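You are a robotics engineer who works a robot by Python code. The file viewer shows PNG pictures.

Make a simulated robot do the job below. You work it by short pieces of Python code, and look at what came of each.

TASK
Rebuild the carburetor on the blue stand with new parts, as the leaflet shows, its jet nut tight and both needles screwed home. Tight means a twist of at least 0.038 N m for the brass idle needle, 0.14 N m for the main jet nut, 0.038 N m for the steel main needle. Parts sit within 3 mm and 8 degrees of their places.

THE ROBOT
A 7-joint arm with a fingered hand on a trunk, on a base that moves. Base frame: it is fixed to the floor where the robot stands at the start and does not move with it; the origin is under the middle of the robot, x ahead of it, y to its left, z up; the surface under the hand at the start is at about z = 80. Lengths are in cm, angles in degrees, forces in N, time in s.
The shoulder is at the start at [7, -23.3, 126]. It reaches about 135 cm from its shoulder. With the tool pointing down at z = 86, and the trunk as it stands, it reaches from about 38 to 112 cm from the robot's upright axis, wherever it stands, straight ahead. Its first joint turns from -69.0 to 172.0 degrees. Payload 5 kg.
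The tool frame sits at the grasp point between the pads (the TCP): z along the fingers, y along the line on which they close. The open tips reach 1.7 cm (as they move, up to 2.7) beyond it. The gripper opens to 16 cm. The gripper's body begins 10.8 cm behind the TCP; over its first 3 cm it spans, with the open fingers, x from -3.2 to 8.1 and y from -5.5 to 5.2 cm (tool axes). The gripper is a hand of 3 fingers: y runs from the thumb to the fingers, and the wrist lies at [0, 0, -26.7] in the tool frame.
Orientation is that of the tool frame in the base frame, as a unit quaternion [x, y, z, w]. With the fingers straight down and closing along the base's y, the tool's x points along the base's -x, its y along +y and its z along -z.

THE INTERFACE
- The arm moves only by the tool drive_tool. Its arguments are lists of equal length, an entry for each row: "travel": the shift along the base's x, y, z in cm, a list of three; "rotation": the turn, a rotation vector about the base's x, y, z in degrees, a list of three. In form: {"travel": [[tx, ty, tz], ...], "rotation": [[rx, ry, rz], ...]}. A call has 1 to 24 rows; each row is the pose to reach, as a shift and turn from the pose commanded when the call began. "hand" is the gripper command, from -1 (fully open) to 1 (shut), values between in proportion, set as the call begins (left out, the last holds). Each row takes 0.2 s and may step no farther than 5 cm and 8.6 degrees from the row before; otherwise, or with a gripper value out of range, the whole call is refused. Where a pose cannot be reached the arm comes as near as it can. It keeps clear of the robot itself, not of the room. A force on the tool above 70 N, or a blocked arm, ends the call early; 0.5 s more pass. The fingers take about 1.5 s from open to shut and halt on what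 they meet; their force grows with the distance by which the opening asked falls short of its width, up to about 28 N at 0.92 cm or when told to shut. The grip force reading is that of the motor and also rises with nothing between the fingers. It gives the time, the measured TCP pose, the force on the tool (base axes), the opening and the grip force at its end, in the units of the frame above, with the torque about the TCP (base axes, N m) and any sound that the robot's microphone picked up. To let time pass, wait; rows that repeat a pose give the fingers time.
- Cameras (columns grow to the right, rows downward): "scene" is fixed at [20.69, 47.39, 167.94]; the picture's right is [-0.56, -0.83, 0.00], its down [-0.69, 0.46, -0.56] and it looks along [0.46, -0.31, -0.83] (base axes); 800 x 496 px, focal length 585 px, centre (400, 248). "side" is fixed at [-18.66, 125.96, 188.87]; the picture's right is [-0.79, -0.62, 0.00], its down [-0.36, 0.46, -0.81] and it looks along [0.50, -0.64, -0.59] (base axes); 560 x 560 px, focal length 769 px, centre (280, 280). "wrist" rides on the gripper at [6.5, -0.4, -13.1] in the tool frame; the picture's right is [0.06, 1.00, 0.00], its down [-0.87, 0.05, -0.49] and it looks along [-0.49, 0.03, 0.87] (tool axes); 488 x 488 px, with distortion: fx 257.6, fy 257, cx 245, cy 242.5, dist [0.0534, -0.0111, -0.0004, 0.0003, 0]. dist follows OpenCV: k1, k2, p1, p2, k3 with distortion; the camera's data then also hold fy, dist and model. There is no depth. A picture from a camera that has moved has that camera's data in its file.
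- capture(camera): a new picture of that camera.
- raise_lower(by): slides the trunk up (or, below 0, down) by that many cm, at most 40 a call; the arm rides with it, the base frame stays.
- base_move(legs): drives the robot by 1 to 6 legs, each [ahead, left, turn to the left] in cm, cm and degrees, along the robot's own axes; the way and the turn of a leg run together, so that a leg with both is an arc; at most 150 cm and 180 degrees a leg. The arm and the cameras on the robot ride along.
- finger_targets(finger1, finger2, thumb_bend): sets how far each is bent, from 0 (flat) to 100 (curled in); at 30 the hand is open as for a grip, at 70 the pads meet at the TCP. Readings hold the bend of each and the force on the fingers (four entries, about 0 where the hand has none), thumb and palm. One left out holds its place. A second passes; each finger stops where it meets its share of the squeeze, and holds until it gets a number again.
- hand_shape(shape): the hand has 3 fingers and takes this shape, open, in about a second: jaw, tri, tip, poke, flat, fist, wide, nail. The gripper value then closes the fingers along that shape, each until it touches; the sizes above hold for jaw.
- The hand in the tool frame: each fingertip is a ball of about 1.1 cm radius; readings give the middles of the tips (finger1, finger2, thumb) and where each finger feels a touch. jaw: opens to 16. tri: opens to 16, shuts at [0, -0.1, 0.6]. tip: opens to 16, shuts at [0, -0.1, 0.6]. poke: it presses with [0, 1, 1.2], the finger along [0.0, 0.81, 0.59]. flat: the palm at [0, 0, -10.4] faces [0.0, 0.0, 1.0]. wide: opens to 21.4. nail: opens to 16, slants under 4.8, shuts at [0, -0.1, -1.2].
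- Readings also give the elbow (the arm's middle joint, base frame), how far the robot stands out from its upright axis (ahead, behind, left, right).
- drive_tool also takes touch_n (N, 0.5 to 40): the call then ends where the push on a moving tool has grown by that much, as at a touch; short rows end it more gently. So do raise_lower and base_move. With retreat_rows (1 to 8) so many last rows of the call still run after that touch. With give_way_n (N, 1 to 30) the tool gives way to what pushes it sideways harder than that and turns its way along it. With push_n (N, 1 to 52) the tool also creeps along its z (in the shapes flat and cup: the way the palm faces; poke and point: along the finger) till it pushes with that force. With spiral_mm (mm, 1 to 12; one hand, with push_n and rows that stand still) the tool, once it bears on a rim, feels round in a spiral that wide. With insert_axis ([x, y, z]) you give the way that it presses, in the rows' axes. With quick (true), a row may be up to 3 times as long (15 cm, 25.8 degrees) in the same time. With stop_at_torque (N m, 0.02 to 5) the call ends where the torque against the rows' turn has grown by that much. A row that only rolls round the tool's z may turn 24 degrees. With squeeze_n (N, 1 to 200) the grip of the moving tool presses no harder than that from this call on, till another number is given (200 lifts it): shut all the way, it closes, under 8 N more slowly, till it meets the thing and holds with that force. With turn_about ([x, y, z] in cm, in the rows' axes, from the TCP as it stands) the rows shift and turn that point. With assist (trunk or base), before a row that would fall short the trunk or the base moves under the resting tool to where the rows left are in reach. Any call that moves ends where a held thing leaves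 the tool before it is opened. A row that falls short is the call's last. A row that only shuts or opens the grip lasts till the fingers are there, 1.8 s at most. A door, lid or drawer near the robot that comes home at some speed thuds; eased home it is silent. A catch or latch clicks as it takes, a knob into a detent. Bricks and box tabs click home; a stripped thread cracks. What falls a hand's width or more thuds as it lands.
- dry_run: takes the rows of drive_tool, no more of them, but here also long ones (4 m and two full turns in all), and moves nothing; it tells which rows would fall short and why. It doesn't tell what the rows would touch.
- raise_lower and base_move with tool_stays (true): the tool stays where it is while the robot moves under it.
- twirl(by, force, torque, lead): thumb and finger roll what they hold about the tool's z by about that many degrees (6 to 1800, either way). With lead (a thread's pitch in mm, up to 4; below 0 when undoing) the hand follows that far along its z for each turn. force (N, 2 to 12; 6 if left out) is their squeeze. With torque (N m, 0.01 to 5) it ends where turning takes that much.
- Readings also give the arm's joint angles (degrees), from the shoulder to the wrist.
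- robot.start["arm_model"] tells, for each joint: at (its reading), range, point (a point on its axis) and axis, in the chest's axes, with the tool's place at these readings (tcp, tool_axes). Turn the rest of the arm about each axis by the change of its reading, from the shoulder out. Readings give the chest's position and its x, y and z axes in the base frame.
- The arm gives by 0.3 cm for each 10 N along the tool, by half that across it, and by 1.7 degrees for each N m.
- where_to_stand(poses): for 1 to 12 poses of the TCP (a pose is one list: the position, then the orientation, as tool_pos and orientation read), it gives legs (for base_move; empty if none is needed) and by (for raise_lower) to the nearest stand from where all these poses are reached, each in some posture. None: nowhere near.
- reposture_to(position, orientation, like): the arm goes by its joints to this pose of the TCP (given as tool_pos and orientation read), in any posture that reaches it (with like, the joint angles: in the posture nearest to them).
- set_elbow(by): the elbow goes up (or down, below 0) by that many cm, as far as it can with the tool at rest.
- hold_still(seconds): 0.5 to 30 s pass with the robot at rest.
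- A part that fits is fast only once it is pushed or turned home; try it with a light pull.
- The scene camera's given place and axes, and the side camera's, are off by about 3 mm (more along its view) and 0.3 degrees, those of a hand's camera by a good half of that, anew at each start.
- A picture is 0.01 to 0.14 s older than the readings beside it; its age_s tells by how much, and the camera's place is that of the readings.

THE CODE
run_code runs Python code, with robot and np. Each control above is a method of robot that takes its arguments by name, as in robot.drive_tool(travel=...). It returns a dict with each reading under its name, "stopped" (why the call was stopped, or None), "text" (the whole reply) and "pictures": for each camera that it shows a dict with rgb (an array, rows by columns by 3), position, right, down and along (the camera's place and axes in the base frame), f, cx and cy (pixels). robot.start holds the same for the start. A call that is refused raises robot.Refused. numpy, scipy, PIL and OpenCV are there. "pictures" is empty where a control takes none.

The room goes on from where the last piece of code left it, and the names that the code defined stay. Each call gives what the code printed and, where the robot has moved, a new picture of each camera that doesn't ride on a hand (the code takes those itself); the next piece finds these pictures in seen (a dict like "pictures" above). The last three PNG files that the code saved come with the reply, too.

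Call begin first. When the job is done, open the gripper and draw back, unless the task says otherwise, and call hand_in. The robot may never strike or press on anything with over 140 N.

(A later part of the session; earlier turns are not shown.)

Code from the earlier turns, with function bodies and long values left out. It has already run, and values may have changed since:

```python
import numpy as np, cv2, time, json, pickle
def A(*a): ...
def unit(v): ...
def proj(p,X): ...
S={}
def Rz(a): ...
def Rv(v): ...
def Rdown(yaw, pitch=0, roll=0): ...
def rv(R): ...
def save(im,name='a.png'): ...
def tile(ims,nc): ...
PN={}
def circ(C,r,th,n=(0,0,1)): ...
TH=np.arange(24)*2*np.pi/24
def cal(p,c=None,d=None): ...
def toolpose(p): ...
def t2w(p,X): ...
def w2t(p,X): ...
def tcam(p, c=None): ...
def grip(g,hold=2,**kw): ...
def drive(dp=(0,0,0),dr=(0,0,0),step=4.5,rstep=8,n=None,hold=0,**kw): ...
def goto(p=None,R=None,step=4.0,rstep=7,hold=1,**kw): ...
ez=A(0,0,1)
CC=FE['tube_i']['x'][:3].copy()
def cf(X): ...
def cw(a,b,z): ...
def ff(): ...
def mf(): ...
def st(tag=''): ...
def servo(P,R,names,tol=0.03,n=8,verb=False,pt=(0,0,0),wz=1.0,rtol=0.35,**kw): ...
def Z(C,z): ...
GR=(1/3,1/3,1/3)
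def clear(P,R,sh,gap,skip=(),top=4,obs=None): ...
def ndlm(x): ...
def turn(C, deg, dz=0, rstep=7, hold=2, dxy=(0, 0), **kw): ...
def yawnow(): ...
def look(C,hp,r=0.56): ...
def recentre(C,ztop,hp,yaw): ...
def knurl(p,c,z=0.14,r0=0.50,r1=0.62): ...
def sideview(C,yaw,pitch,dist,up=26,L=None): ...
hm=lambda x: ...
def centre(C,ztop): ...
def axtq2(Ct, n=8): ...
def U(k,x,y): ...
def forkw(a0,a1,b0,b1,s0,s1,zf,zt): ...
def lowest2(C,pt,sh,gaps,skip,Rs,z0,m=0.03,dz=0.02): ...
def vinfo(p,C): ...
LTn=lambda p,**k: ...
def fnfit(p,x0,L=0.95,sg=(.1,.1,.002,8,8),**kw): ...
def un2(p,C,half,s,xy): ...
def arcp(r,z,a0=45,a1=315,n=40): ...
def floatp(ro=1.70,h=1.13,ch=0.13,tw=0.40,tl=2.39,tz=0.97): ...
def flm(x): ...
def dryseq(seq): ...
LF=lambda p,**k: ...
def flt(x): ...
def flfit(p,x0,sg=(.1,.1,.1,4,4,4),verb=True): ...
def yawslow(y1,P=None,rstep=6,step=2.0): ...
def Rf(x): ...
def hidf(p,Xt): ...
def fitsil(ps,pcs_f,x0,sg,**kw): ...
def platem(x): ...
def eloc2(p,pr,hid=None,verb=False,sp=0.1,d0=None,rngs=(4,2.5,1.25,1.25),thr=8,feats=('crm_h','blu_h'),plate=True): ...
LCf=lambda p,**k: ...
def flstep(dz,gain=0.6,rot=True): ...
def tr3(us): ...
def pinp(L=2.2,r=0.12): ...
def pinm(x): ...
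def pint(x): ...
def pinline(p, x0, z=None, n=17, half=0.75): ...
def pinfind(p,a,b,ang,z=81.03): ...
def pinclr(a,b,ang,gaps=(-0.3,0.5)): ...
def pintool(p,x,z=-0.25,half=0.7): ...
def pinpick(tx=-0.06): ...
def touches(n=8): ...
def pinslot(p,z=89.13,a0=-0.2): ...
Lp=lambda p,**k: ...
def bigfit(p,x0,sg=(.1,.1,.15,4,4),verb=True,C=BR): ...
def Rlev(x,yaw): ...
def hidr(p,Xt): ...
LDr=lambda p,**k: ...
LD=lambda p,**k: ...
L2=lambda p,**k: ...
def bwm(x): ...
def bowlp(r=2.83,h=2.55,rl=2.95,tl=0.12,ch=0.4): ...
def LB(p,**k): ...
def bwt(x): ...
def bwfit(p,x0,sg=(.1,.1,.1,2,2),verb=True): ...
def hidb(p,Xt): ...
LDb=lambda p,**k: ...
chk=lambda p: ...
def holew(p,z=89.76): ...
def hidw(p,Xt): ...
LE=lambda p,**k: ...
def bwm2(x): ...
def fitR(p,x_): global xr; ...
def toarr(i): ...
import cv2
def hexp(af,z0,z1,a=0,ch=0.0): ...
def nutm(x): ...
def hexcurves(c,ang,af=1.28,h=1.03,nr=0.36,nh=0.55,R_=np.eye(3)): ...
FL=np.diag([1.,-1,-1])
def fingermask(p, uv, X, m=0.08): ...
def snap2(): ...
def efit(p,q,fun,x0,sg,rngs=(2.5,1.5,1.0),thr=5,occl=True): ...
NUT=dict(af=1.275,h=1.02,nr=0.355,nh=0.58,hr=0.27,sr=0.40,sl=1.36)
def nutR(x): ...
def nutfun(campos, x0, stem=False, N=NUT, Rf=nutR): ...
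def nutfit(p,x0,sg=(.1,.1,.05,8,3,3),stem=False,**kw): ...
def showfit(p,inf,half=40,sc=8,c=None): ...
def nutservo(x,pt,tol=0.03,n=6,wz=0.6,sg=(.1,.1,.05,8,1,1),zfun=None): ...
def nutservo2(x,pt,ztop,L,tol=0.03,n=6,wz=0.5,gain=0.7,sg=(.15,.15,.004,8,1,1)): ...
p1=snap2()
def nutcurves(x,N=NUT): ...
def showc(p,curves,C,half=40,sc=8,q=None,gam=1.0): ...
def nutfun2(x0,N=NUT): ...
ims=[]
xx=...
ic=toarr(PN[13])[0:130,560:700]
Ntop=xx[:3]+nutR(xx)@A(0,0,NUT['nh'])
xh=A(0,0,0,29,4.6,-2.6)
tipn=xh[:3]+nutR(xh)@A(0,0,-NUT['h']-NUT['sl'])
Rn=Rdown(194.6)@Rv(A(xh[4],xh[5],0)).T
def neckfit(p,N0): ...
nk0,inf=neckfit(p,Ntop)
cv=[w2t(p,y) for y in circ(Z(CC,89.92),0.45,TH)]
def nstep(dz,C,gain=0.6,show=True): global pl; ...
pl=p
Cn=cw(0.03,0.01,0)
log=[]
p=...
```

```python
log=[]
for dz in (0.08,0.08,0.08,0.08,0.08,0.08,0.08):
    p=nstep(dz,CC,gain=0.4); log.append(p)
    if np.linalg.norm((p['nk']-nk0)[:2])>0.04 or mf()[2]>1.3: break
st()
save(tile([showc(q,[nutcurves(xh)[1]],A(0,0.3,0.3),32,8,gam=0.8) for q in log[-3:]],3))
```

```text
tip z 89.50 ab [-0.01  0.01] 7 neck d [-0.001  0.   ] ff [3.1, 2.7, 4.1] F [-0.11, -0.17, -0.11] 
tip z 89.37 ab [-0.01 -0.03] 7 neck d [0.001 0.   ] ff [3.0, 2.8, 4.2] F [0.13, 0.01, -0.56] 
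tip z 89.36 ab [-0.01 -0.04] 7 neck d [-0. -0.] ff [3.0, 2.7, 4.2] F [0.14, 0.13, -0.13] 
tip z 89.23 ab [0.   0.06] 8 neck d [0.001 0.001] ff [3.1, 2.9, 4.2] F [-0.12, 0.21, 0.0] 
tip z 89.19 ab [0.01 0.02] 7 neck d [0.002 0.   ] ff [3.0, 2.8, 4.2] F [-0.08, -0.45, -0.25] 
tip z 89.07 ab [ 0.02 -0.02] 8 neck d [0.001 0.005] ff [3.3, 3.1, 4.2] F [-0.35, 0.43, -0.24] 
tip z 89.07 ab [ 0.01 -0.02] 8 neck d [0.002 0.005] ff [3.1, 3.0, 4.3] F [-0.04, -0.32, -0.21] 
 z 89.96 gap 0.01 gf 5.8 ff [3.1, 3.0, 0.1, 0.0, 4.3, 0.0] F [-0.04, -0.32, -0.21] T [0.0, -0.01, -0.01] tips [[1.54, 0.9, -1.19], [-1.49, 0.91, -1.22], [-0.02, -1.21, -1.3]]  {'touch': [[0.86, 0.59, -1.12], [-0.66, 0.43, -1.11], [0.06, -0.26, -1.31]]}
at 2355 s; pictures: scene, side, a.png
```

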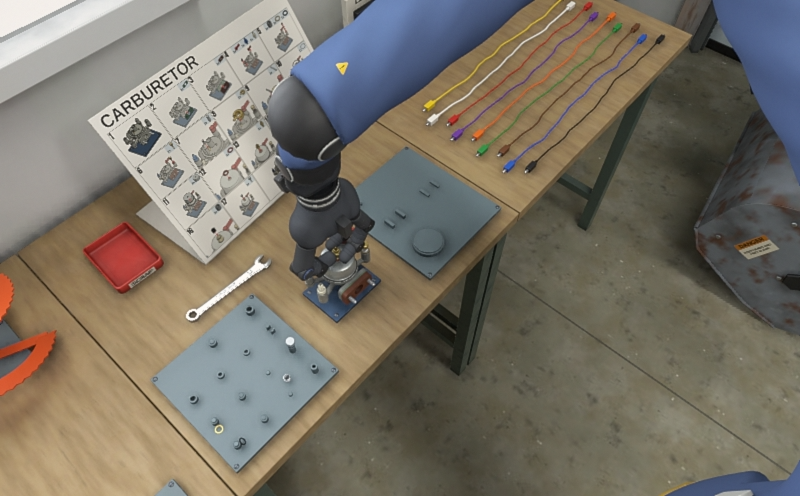

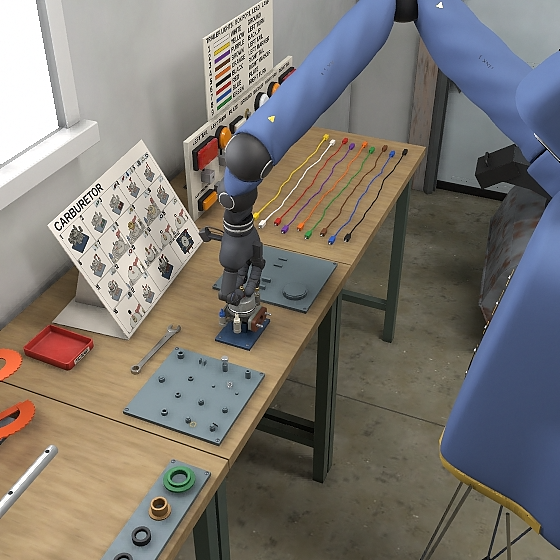

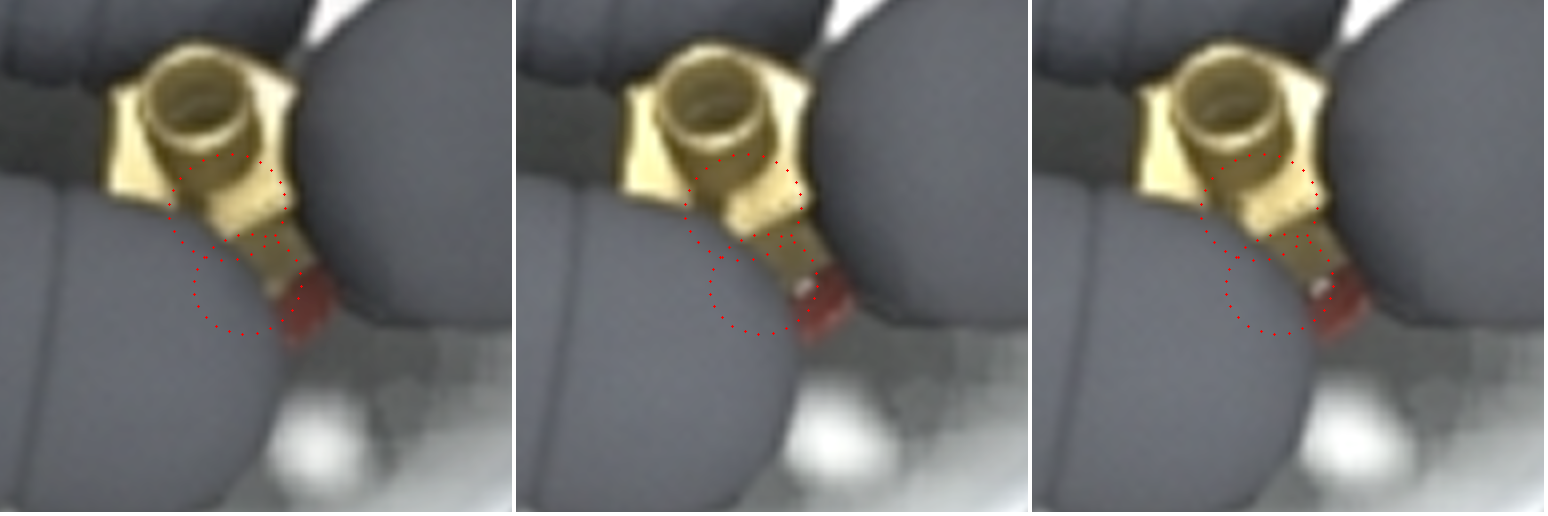

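```python
log=[]
for dz in (0.07,)*6:
    p=nstep(dz,CC,gain=0.4); log.append(p); print('   ',S['r']['touch'],S['r']['torque'])
    if np.linalg.norm((p['nk']-nk0)[:2])>0.04 or mf()[2]>1.0: break
st()
save(tile([showc(q,[nutcurves(xh)[1]],A(0,0.3,0.3),32,8,gam=0.8) for q in log[-3:]],3))
```

```text
tip z 88.97 ab [ 0.01 -0.03] 8 neck d [-0.005  0.002] ff [2.8, 3.3, 5.2] F [-1.21, 0.81, 0.3] 
    [[0.84, 0.52, -1.24], [-0.69, 0.47, -1.13], [-0.03, -0.19, -1.28]] [0.0, -0.01, 0.0]
tip z 88.91 ab [-0.    0.01] 8 neck d [-0.027 -0.001] ff [2.8, 4.5, 7.4] F [-0.86, 0.49, 1.13] 
    [[0.83, 0.5, -1.23], [-1.0, 0.42, -0.92], [0.02, -0.54, -0.91]] [0.02, -0.03, -0.01]
 z 89.86 gap 0.01 gf 5.5 ff [2.8, 4.5, 0.0, 0.0, 7.4, 0.0] F [-0.86, 0.49, 1.13] T [0.02, -0.03, -0.01] tips [[1.54, 0.9, -1.19], [-1.49, 0.81, -1.2], [0.07, -1.04, -1.42]]  {'touch': [[0.83, 0.5, -1.23], [-1.0, 0.42, -0.92], [0.02, -0.54, -0.91]]}
at 2356 s; pictures: scene, side, a.png
```

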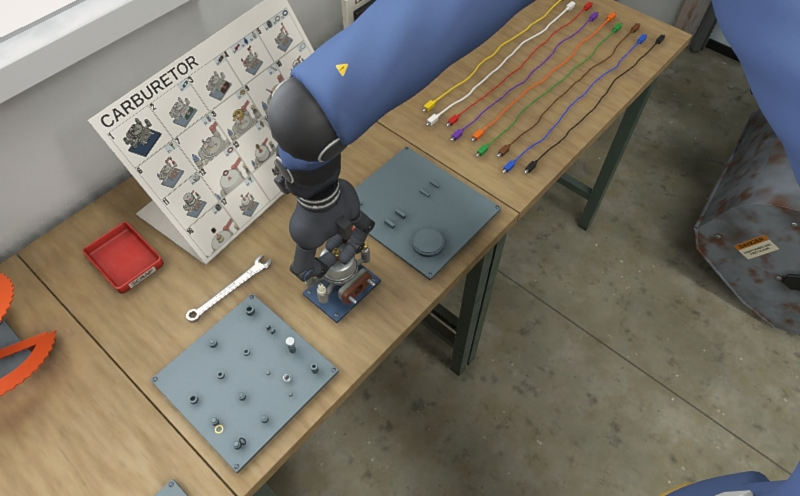

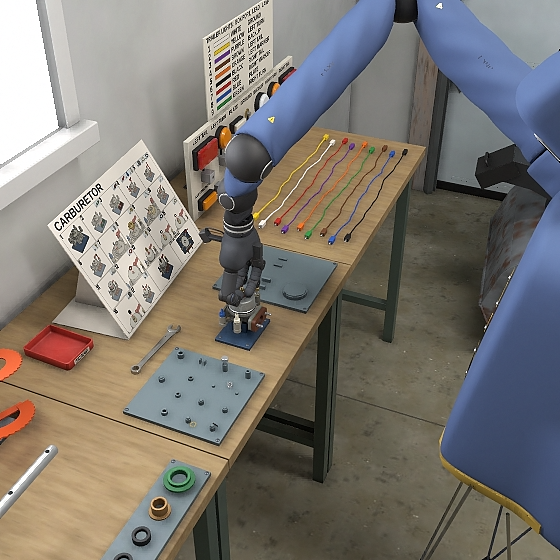

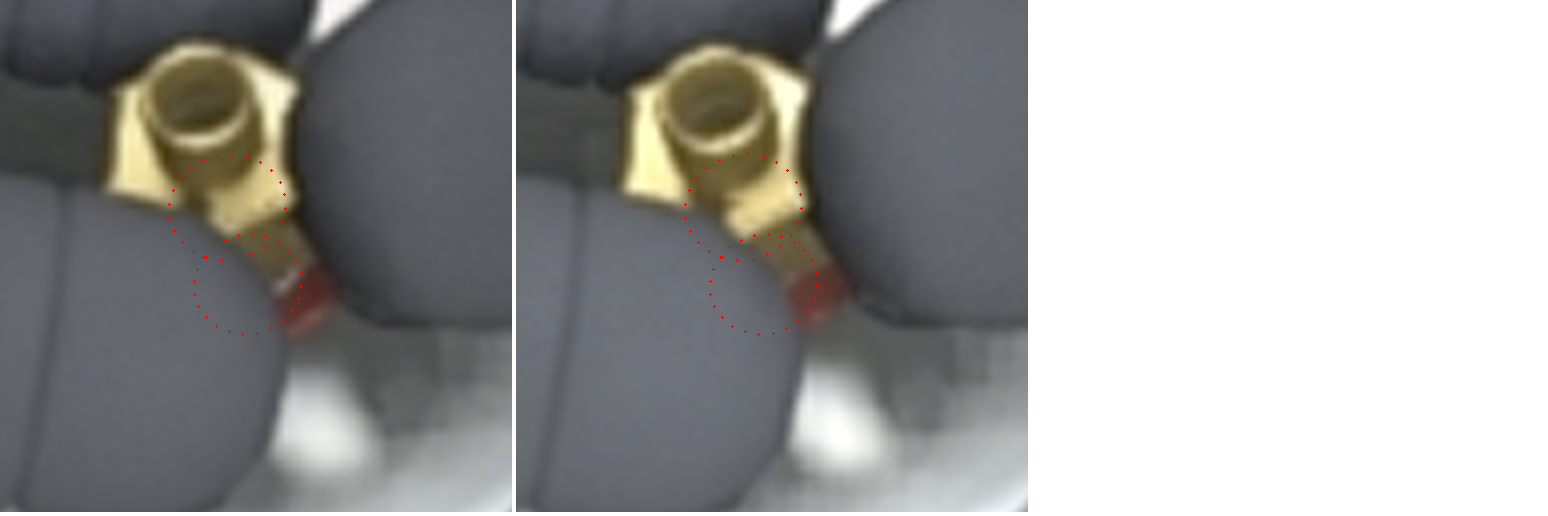

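```python
drive(A(0,0,0.07),hold=2); st()
grip(1.5,hold=3); st(); p1=snap2(); LE(p1)
drive(A(0,0,1.0),step=0.5); goto(None,Rdown(194.6),rstep=3); drive(hold=1); p2=snap2(); LE(p2)
yawslow(134.6,S['cp'],rstep=8); drive(hold=1); p3=snap2(); LE(p3)
yawslow(254.6,S['cp'],rstep=8); drive(hold=1); p4=snap2(); LE(p4)
WR=lambda x:Rv(A(x[4],x[5],0))@Rz(x[3])
def nutworld(ps,x0,sg=(.1,.1,.3,10,4,4),rngs=(3,2,1.25,1.0)):
    # joint fit over several localised views
    x=A(x0).astype(float); out=[]
    for p in ps:
        q=cal(p); R_,=(toolpose(p)[1],); c=w2t(p,x[:3]); 
        Rf=lambda z,R_=R_:R_.T@WR(z)
        f0=nutfun(tcam(p)['position'],np.r_[c,x[3:]],Rf=Rf)
        out.append((p,f0))
    return out
xs=[]
for q in (p1,p2,p3,p4):
    c=w2t(q,Z(CC,91.25)); Rt=toolpose(q)[1]; M=Rt.T@Rz(44.6)
    tl=rv(Rt.T@FL.T@np.eye(3))
    a=np.degrees(np.arctan2(*(FL@M)[[1,0],0])); up=Rt.T@ez; x0=np.r_[c,a,np.degrees(up[1]),-np.degrees(up[0])]
    x,inf=nutfit(q,x0,sg=(.1,.1,.03,8,4,4),rngs=(3,2,1.25,1)); q['fit']=inf
    Nw=t2w(q,x[:3]+nutR(x)@A(0,0,0.58)); print(cf(t2w(q,x[:3])).round(2),'neck',cf(Nw).round(2),'up',(Rt@nutR(x)@ez).round(3),'ang',round(x[3]-a,1),inf['inl'])
save(tile([showfit(q,q['fit'],30,7) for q in (p1,p2,p3,p4)],4))
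```

```text
z 89.96 gap 0.01 gf 4.4 ff [1.1, 1.0, 0.1, 0.0, 1.3, 0.0] F [-0.69, 0.45, -0.31] T [0.03, 0.01, 0.0] tips [[1.57, 0.92, -1.22], [-1.57, 0.72, -1.14], [0.03, -0.95, -1.33]]  {'touch': [[0.67, 0.53, -1.28], [-0.81, 0.45, -1.17], [0.04, -0.05, -1.33]]}
 z 89.98 gap 1.53 gf 0.0 ff [0.0, 0.0, 0.0, 0.1, 0.3, 0.1] F [-0.12, 0.29, 0.54] T [0.03, 0.05, 0.01] tips [[1.51, 1.76, -1.11], [-1.57, 1.74, -1.18], [-0.02, -2.02, -1.31]]  {'touch': [None, None, [-0.47, -2.12, -0.17]]}
[ 0.01 -0.02 91.26] neck [ 0.02 -0.03 91.84] up [ 0.016 -0.007  1.   ] ang 0.2 47
[ 0.    0.01 91.25] neck [-0.01  0.01 91.83] up [-0.011 -0.003  1.   ] ang 1.1 39
[-0.03 -0.02 91.27] neck [-0.03 -0.   91.85] up [-0.007  0.02   1.   ] ang -0.6 62
[-0.01  0.   91.27] neck [-0.01  0.01 91.85] up [-0.002  0.006  1.   ] ang 2.2 60
at 2369 s; pictures: scene, side, a.png
```

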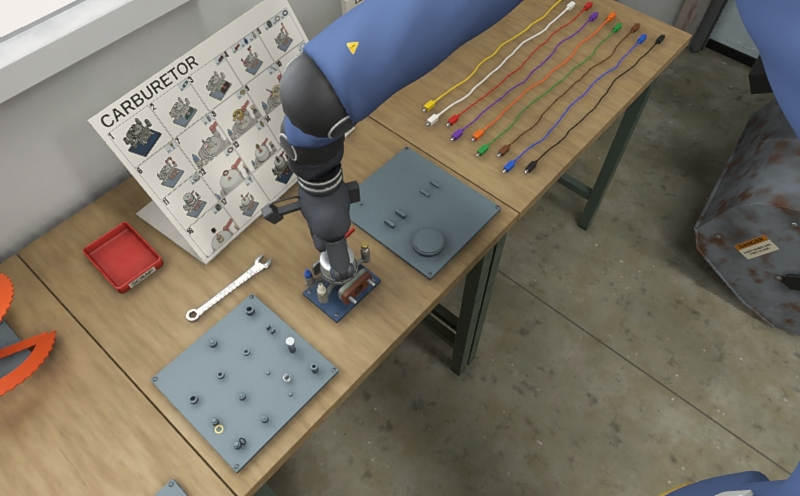

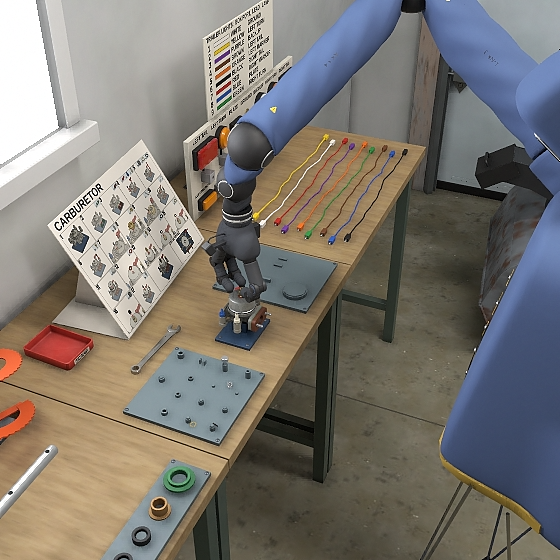

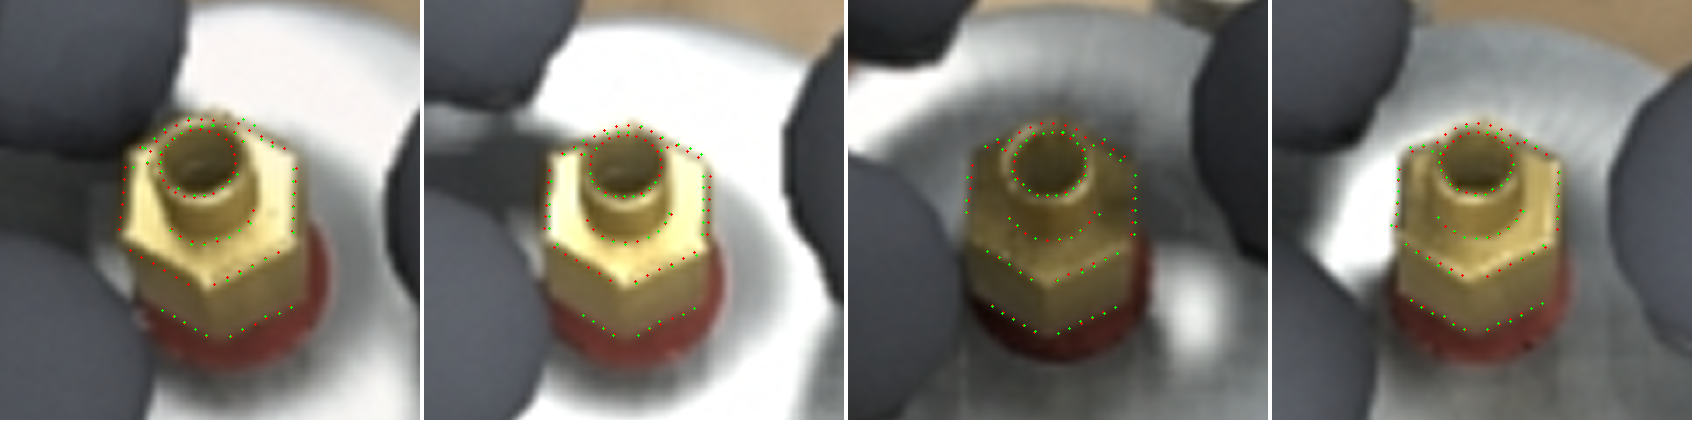

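```python
NS=dict(z=91.27,ang=44.6)
def nutstate(p,z0=None,ang=None,multi=False,sz=0.15):
    z0=NS['z'] if z0 is None else z0; ang=NS['ang'] if ang is None else ang
    q=cal(p); Rt=toolpose(p)[1]; best=None
    for da in ((0,-20,20) if multi else (0,)):
        x0=A(CC[0],CC[1],z0,ang+da,0,0); f=nutfun(q['position'],x0,Rf=WR)
        def fun(x):
            X,T,W,P,K=f(x); return X,T,W,P,K&vis
        X0=f(x0)[0]; vis=~fingermask(p,None,np.array([w2t(p,y) for y in X0]),m=0.02)
        x,inf=efit(p,q,fun,x0,A(.015,.015,sz,15,.3,.3),rngs=(2.5,1.5,1.0),occl=False)
        if best is None or inf['inl']>best[1]['inl']: best=(x,inf)
    p['fit']=best[1]; p['nx']=best[0]; return best
for q in (p1,p2,p3,p4):
    x,inf=nutstate(q,multi=True); print(cf(x[:3]).round(3),round(x[3],1),inf['inl'])
hpN=A(0.02,0.45,0)
def nlook(ang=None,multi=False):
    p=snap2(); k=LE(p); x,inf=nutstate(p,ang=ang,multi=multi); P,Rt=toolpose(p); c=w2t(p,Z(CC,x[2])); p['c']=c
    p['e']=(CC-t2w(p,A(hpN[0],hpN[1],c[2])))*A(1,1,0); p['Ccmd']=S['cp']+S['cR']@A(hpN[0],hpN[1],c[2])
    yw=np.degrees(np.arctan2(-Rt[1,0],-Rt[0,0])); rel=(x[3]-(yw+90)+30)%60-30; p['rel']=rel; p['yw']=yw
    print('yaw %.0f tcpz %.2f nut z %.2f rel %.1f'%(yw,P[2],x[2],rel),inf['inl'],k,'c',c.round(2),'ff',[ff()[k] for k in(0,1,4)],'gap',S['r']['finger_gap'],'F',mf(),'Tz',S['r']['torque'][2],S['r'].get('sound') or '',S['r']['stopped'] or ''); return p
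R=Rdown(254.6)
p=servo(Z(CC,90.05),R,LE,pt=hpN,tol=0.035,wz=0.6); p=nlook()
grip(0.6,hold=2); p=nlook()
drive(hand=1,hold=5,squeeze_n=5); p=nlook(); log=[p]
for i in range(2):
    turn(p['Ccmd'],-30,dxy=p['e'][:2]*0.5,rstep=6); NS['ang']-=30; p=nlook(multi=True); log.append(p)
save(tile([showfit(q,q['fit'],32,8) for q in log],3))
```

```text
[ 0.007 -0.001 91.285] 37.1 52
[ 0.002  0.006 91.254] 44.6 47
[-0.012 -0.026 91.312] 43.7 63
[-0.008  0.009 91.279] 47.3 60
servo end [ 0.012  0.028 -0.016] [-0.105 -0.076  0.193] it 4 n 8
yaw -106 tcpz 90.06 nut z 91.29 rel 0.2 57 8 c [ 0.05  0.45 -1.22] ff [0.0, 0.0, 0.0] gap 1.54 F [-0.7, -0.7, 0.7] Tz 0.0  
yaw -106 tcpz 90.06 nut z 91.28 rel 3.1 48 9 c [ 0.05  0.46 -1.22] ff [0.0, 0.0, 0.1] gap 0.63 F [0.27, 0.16, -0.22] Tz -0.01  
yaw -106 tcpz 90.06 nut z 91.28 rel 0.4 44 8 c [ 0.05  0.46 -1.22] ff [2.0, 0.7, 2.8] gap 0.07 F [-0.93, 0.78, 0.08] Tz 0.01  
yaw -136 tcpz 90.10 nut z 91.31 rel -17.7 37 8 c [ 0.06  0.43 -1.21] ff [2.5, 1.0, 3.6] gap 0.03 F [-1.3, 1.69, 0.15] Tz 0.05  
yaw -166 tcpz 90.04 nut z 91.23 rel 5.1 39 8 c [ 0.04  0.44 -1.2 ] ff [1.4, 2.5, 3.5] gap 0.01 F [-2.58, 2.03, 0.98] Tz 0.03
at 2378 s; pictures: scene, side, a.png
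```

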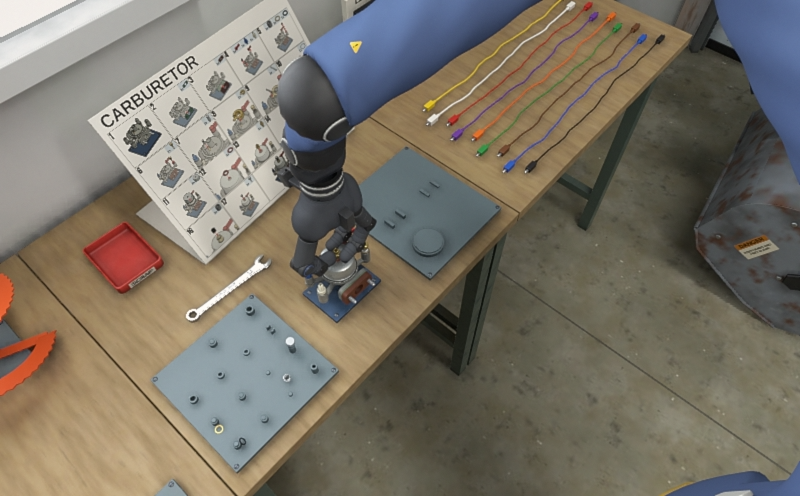

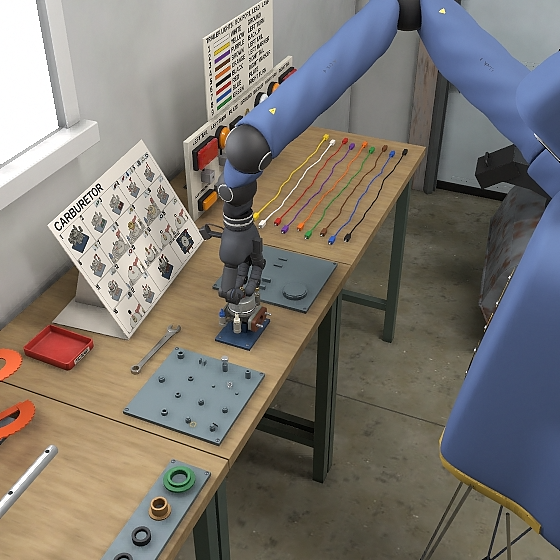

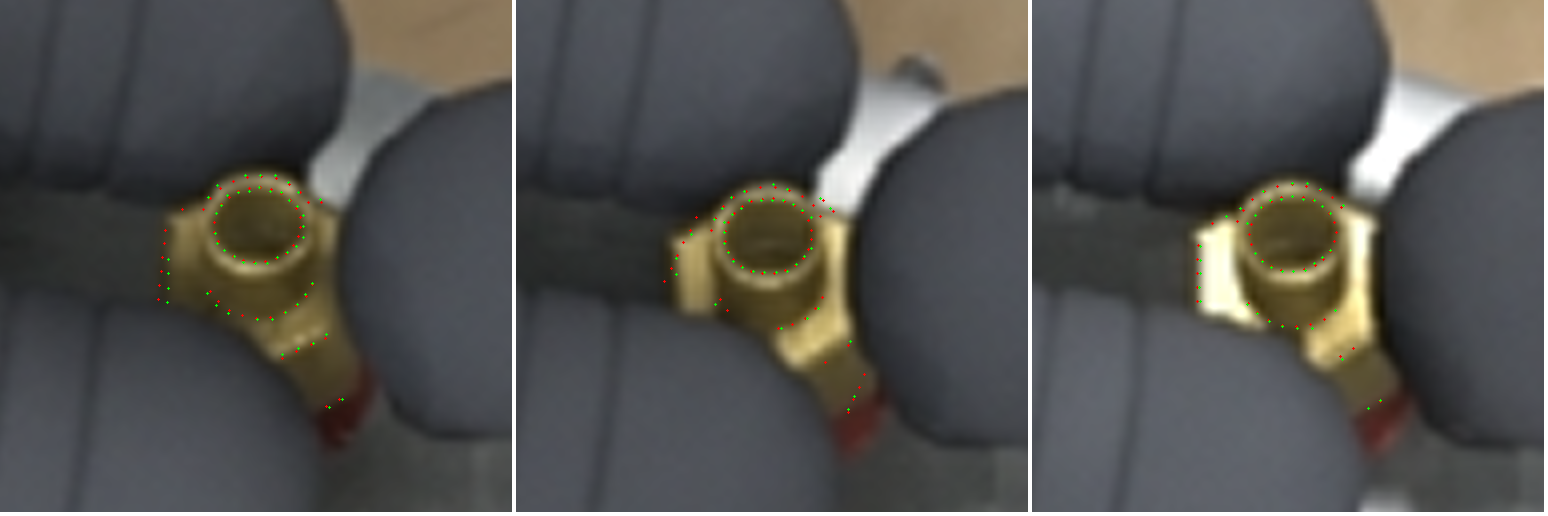

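```python
def nturn(deg,n,p,tzmax=0.09):
    log=[]
    for i in range(n):
        F=A(mf()); d=np.clip(F[:2]*0.012,-0.07,0.07)
        Cc=S['cp']+S['cR']@A(0.03,0.45,-1.2)
        turn(Cc,deg,dxy=d,rstep=7,hold=3); NS['ang']+=deg; p=nlook(); log.append(p)
        if abs(p['rel'])>16 and p['fit']['inl']>38 or S['r']['torque'][2]>tzmax or np.linalg.norm(mf())>9: print('check'); break
    return log
log=nturn(-40,6,p); p=log[-1]
save(tile([showfit(q,q['fit'],32,7) for q in log],3))
```

```text
yaw 154 tcpz 90.14 nut z 91.28 rel -3.1 40 9 c [-0.02  0.47 -1.14] ff [1.6, 3.2, 2.9] gap 0.01 F [-1.76, 1.29, 0.06] Tz 0.0  
yaw 115 tcpz 90.12 nut z 91.25 rel 9.8 36 8 c [-0.01  0.48 -1.13] ff [3.1, 2.9, 3.4] gap 0.01 F [0.84, 0.1, 1.03] Tz -0.01  
yaw 75 tcpz 90.13 nut z 91.23 rel -4.1 34 8 c [-0.02  0.55 -1.09] ff [3.5, 2.9, 2.5] gap 0.01 F [-0.3, 0.06, 1.05] Tz 0.01  
yaw 35 tcpz 89.95 nut z 91.20 rel 6.1 17 2 c [-0.14  0.53 -1.25] ff [3.9, 3.4, 3.1] gap 0.01 F [0.13, -0.57, 1.38] Tz 0.0  
yaw -5 tcpz 90.08 nut z 91.20 rel 7.9 35 7 c [ 0.04  0.58 -1.12] ff [5.5, 2.7, 3.9] gap 0.01 F [-1.65, -0.86, 0.75] Tz 0.03  
yaw -45 tcpz 90.10 nut z 91.18 rel -10.0 35 9 c [ 0.06  0.51 -1.08] ff [4.8, 1.8, 4.6] gap 0.01 F [-4.09, -1.02, 0.65] Tz 0.03
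at 2390 s; pictures: scene, side, a.png
```

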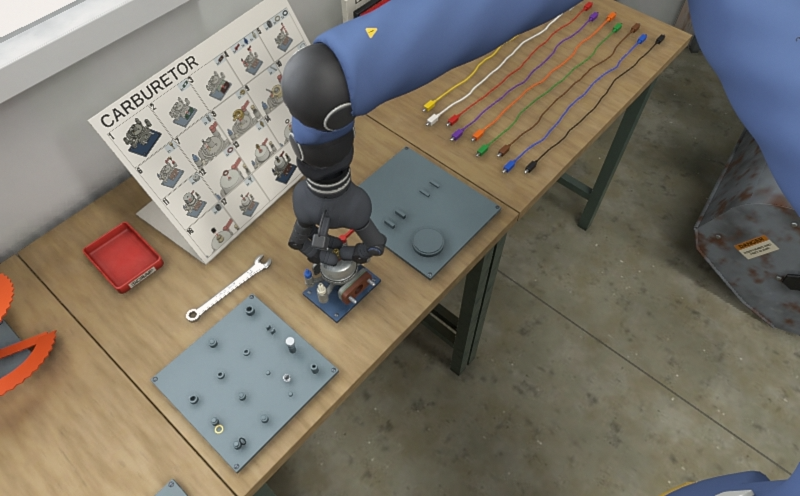

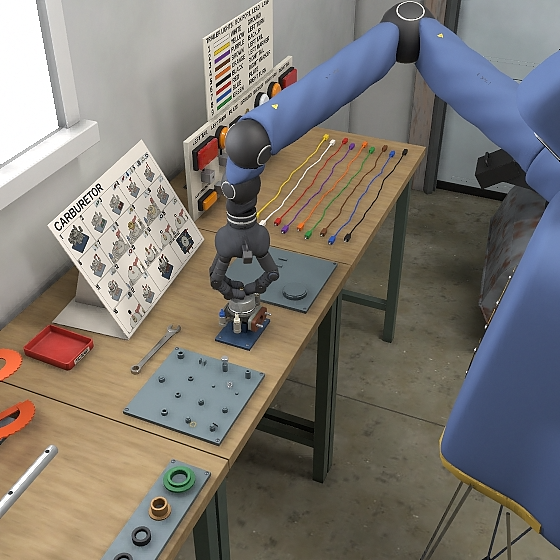

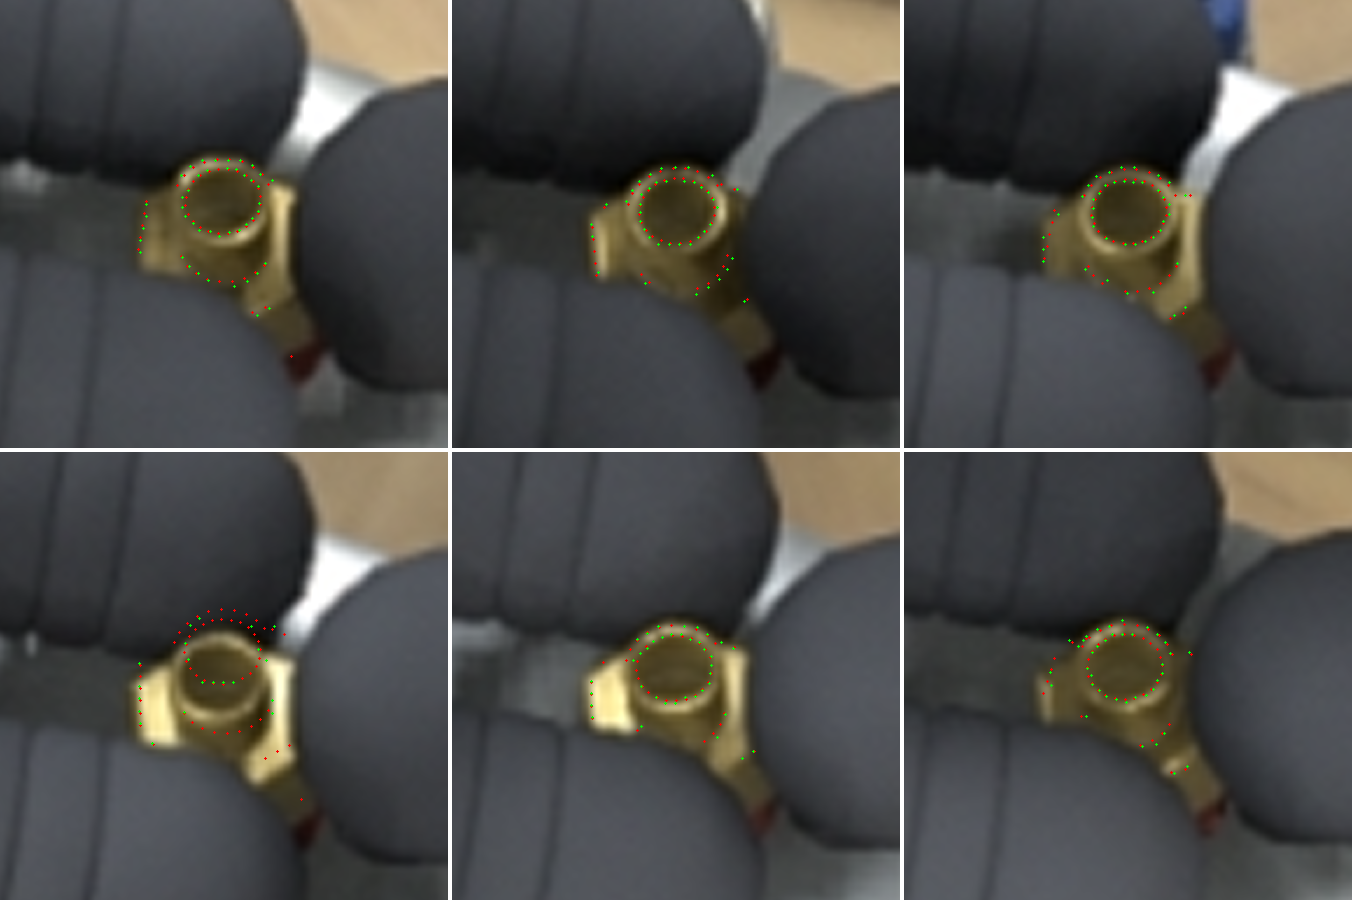

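```python
def unwind(y1=254.6,gap=1.7,lift=0.15):
    grip(gap,hold=3); drive(A(0,0,lift),hold=1); ps=[]
    p=snap2(); LE(p); ps.append(p); x,inf=nutstate(p,multi=True); NS['ang']=x[3]
    y0=70-S['r']['joint angles'][6]; y0=yawnow()+360*np.round((y0-yawnow())/360)
    C0=S['cp']+S['cR']@w2t(p,Z(CC,91)); n=int(np.ceil((y1-y0)/105))
    for i in range(n):
        turn(C0,(y1-y0)/n,rstep=8.4,hold=1); p=snap2(); LE(p); ps.append(p); C0=S['cp']+S['cR']@w2t(p,Z(CC,91))
    o=np.array([np.r_[nutstate(q,multi=True)[0][2:4],q['fit']['inl']] for q in ps]); print(o.round(2))
    a=np.degrees(np.angle((o[:,2]*np.exp(1j*np.radians(o[:,1]*6))).sum()))/6
    NS['z']=float(np.average(o[:,0],weights=o[:,2])); NS['ang']=a; print('=> nut top %.3f angle %.1f'%(NS['z'],a)); return ps
ps=unwind()
save(tile([showfit(q,q['fit'],30,7) for q in ps],4))
```

```text
[[  91.18 -243.22   66.  ]
 [  91.1  -242.21   54.  ]
 [  91.24 -242.94   46.  ]
 [  91.21 -242.38   58.  ]]
=> nut top 91.180 angle -2.7
at 2402 s; pictures: scene, side, a.png
```

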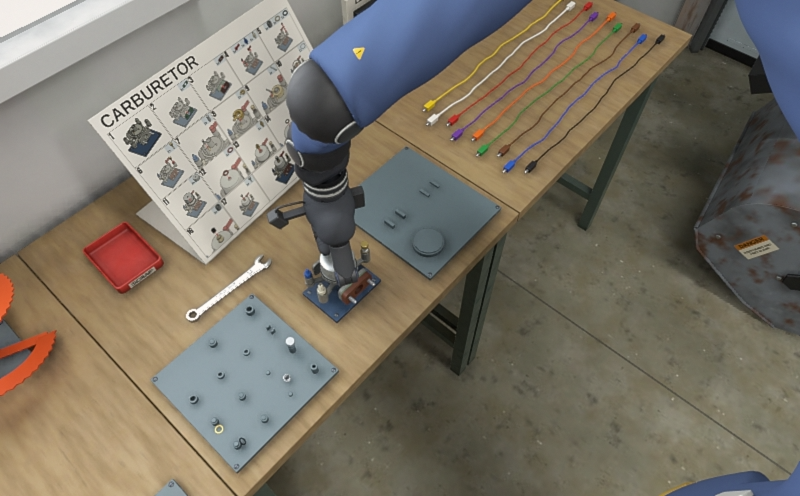

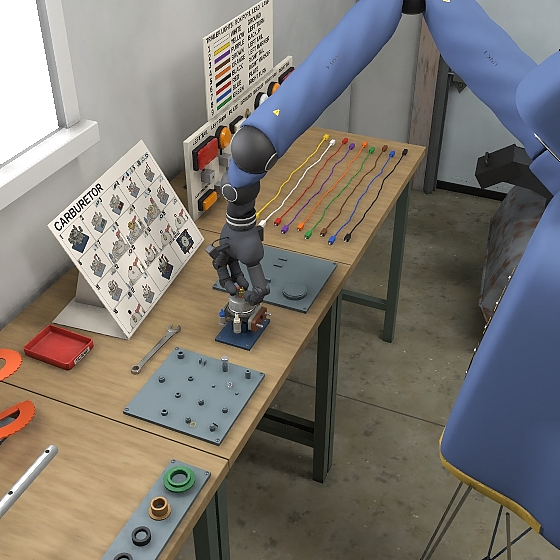

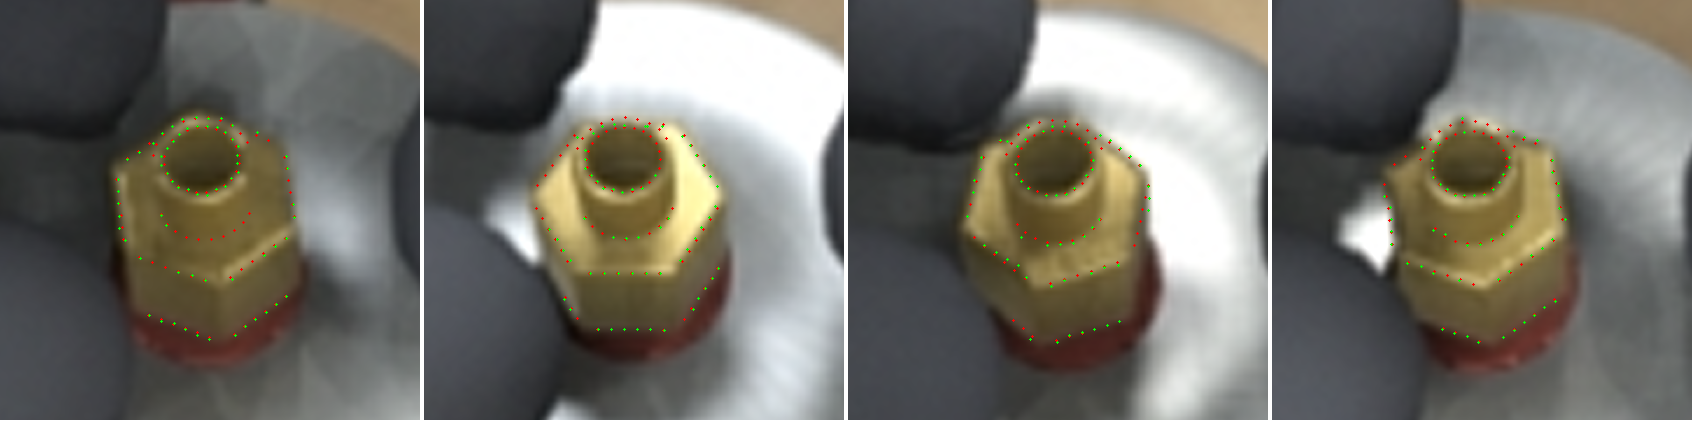

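```python
print(S['r']['joint angles'],S['r']["joints allow a turn about the tool's z of"])
def nstroke(y0,n=7,deg=-43,z=90.03,sq=5):
    R=Rdown(y0); p=servo(Z(CC,z),R,LE,pt=hpN,tol=0.04,wz=0.6,n=5)
    grip(0.65,hold=2); drive(hand=1,hold=5,squeeze_n=sq); p=nlook(); log=[p]+nturn(deg,n,p); return log
log=nstroke(257)
save(tile([showfit(q,q['fit'],30,7) for q in log],4))
```

```text
[125.2, 9.1, -131.0, 108.7, -47.1, 22.4, -159.3] [340.0, -20.0]
servo end [ 0.019 -0.009 -0.002] [ 0.037 -0.235  0.085] it 1 n 9
yaw -103 tcpz 89.99 nut z 91.21 rel 7.1 43 9 c [ 0.05  0.5  -1.23] ff [1.6, 1.5, 3.0] gap 0.05 F [-0.67, 0.29, 0.14] Tz 0.04  
yaw -146 tcpz 90.00 nut z 91.19 rel 7.0 35 10 c [ 0.05  0.49 -1.19] ff [2.1, 2.0, 3.5] gap 0.04 F [-0.85, 0.86, 0.32] Tz 0.02  
yaw 171 tcpz 89.97 nut z 91.13 rel 10.2 36 7 c [ 0.07  0.5  -1.17] ff [2.5, 2.0, 3.1] gap 0.02 F [-0.04, 1.15, 0.99] Tz 0.08  
yaw 128 tcpz 90.10 nut z 91.21 rel 6.4 39 8 c [ 0.05  0.5  -1.1 ] ff [3.2, 2.2, 4.2] gap 0.02 F [1.98, 1.04, 1.55] Tz 0.03  
yaw 85 tcpz 90.13 nut z 91.16 rel 9.1 30 8 c [ 0.03  0.51 -1.03] ff [3.2, 2.2, 4.1] gap 0.02 F [1.52, 0.38, 0.43] Tz 0.0  
yaw 42 tcpz 90.15 nut z 91.07 rel 6.0 32 6 c [ 0.03  0.49 -0.92] ff [4.1, 2.1, 3.6] gap 0.02 F [0.19, -2.11, 1.38] Tz -0.01  
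yaw -1 tcpz 90.13 nut z 91.10 rel 10.4 30 7 c [ 0.05  0.54 -0.97] ff [5.5, 2.1, 4.0] gap 0.02 F [-1.67, -1.47, 2.92] Tz 0.02  
yaw -44 tcpz 90.13 nut z 91.09 rel 13.1 30 8 c [ 0.05  0.52 -0.95] ff [3.6, 3.3, 5.9] gap 0.02 F [-2.32, -3.72, 2.75] Tz 0.01
at 2420 s; pictures: scene, side, a.png
```

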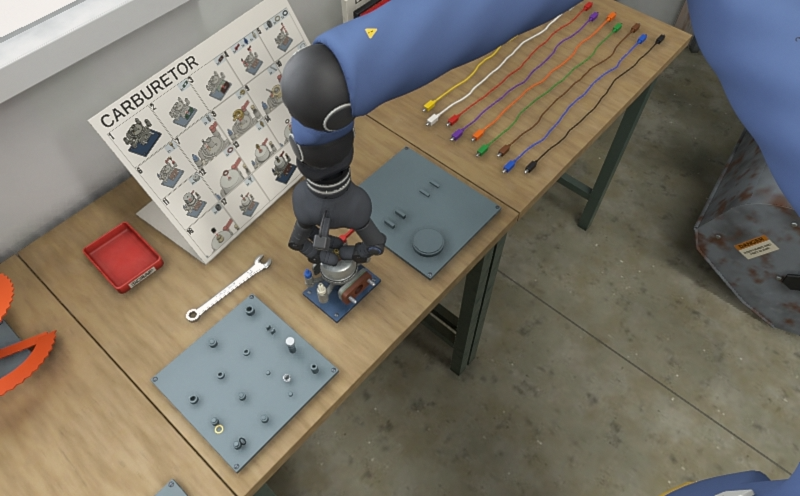

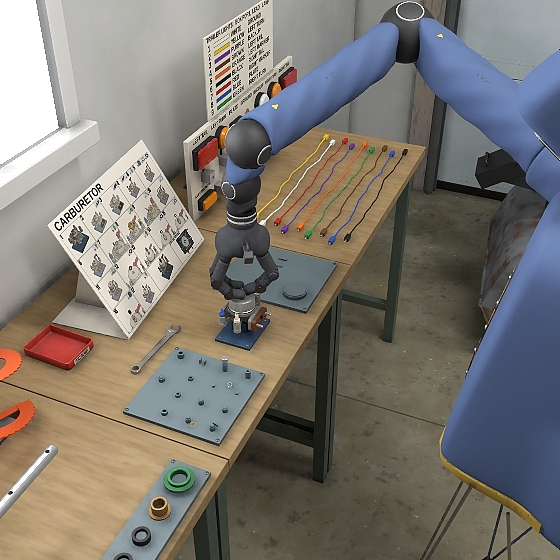

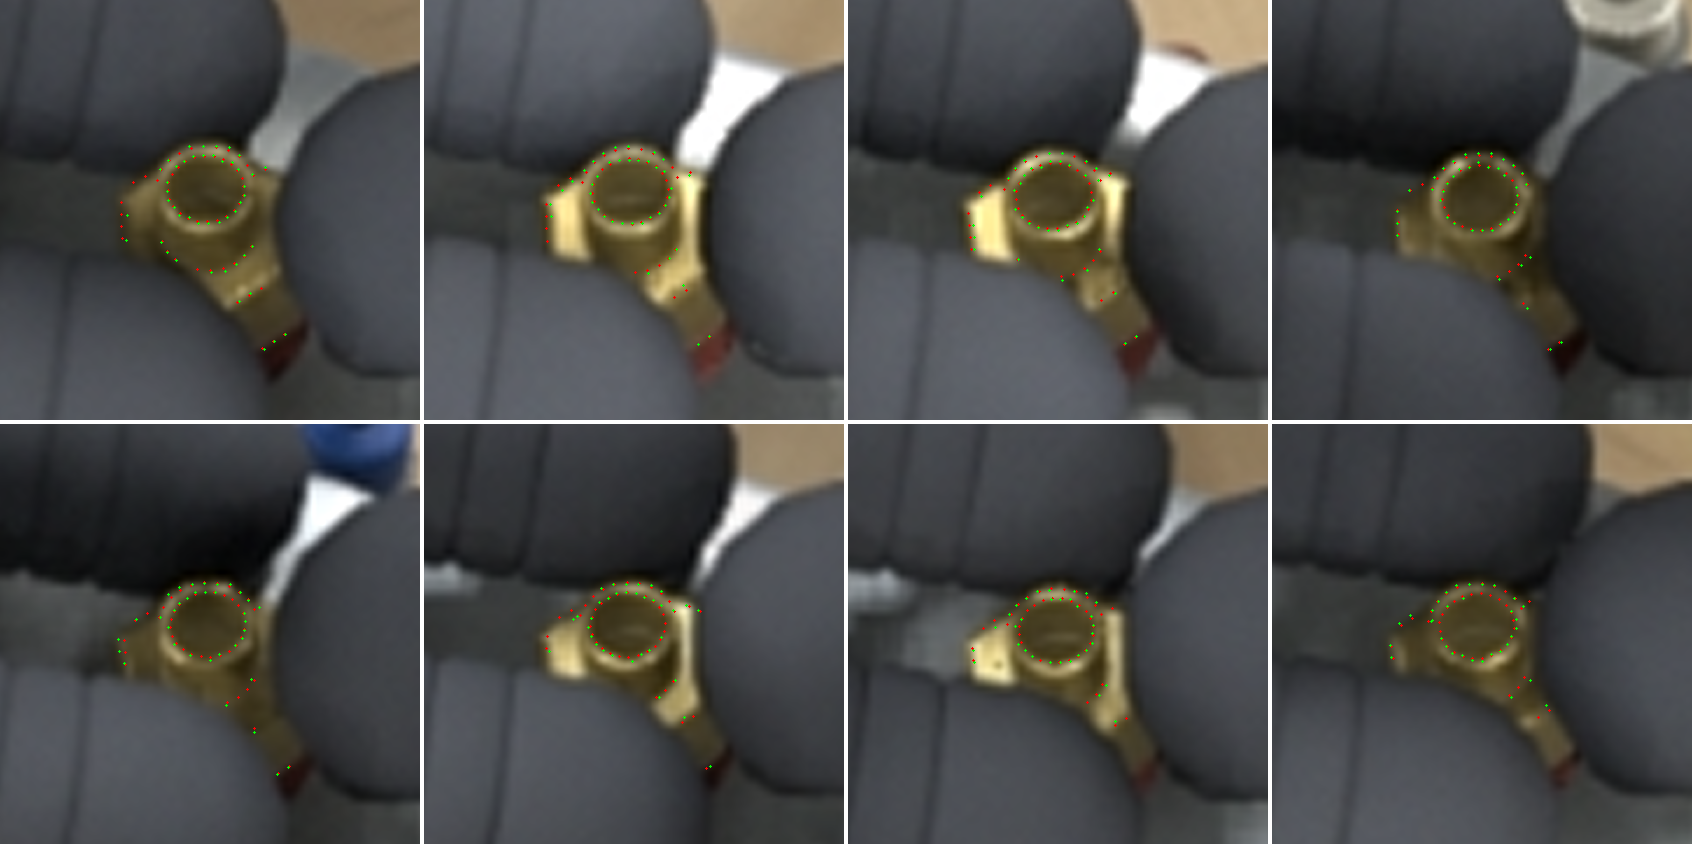

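```python
ps=unwind(y1=257)
save(tile([showfit(q,q['fit'],30,7) for q in ps],4))
```

```text
[[  91.1  -300.34   65.  ]
 [  91.   -298.78   57.  ]
 [  91.15 -311.52   52.  ]
 [  91.11 -296.87   59.  ]]
=> nut top 91.091 angle -1.2
at 2432 s; pictures: scene, side, a.png
```

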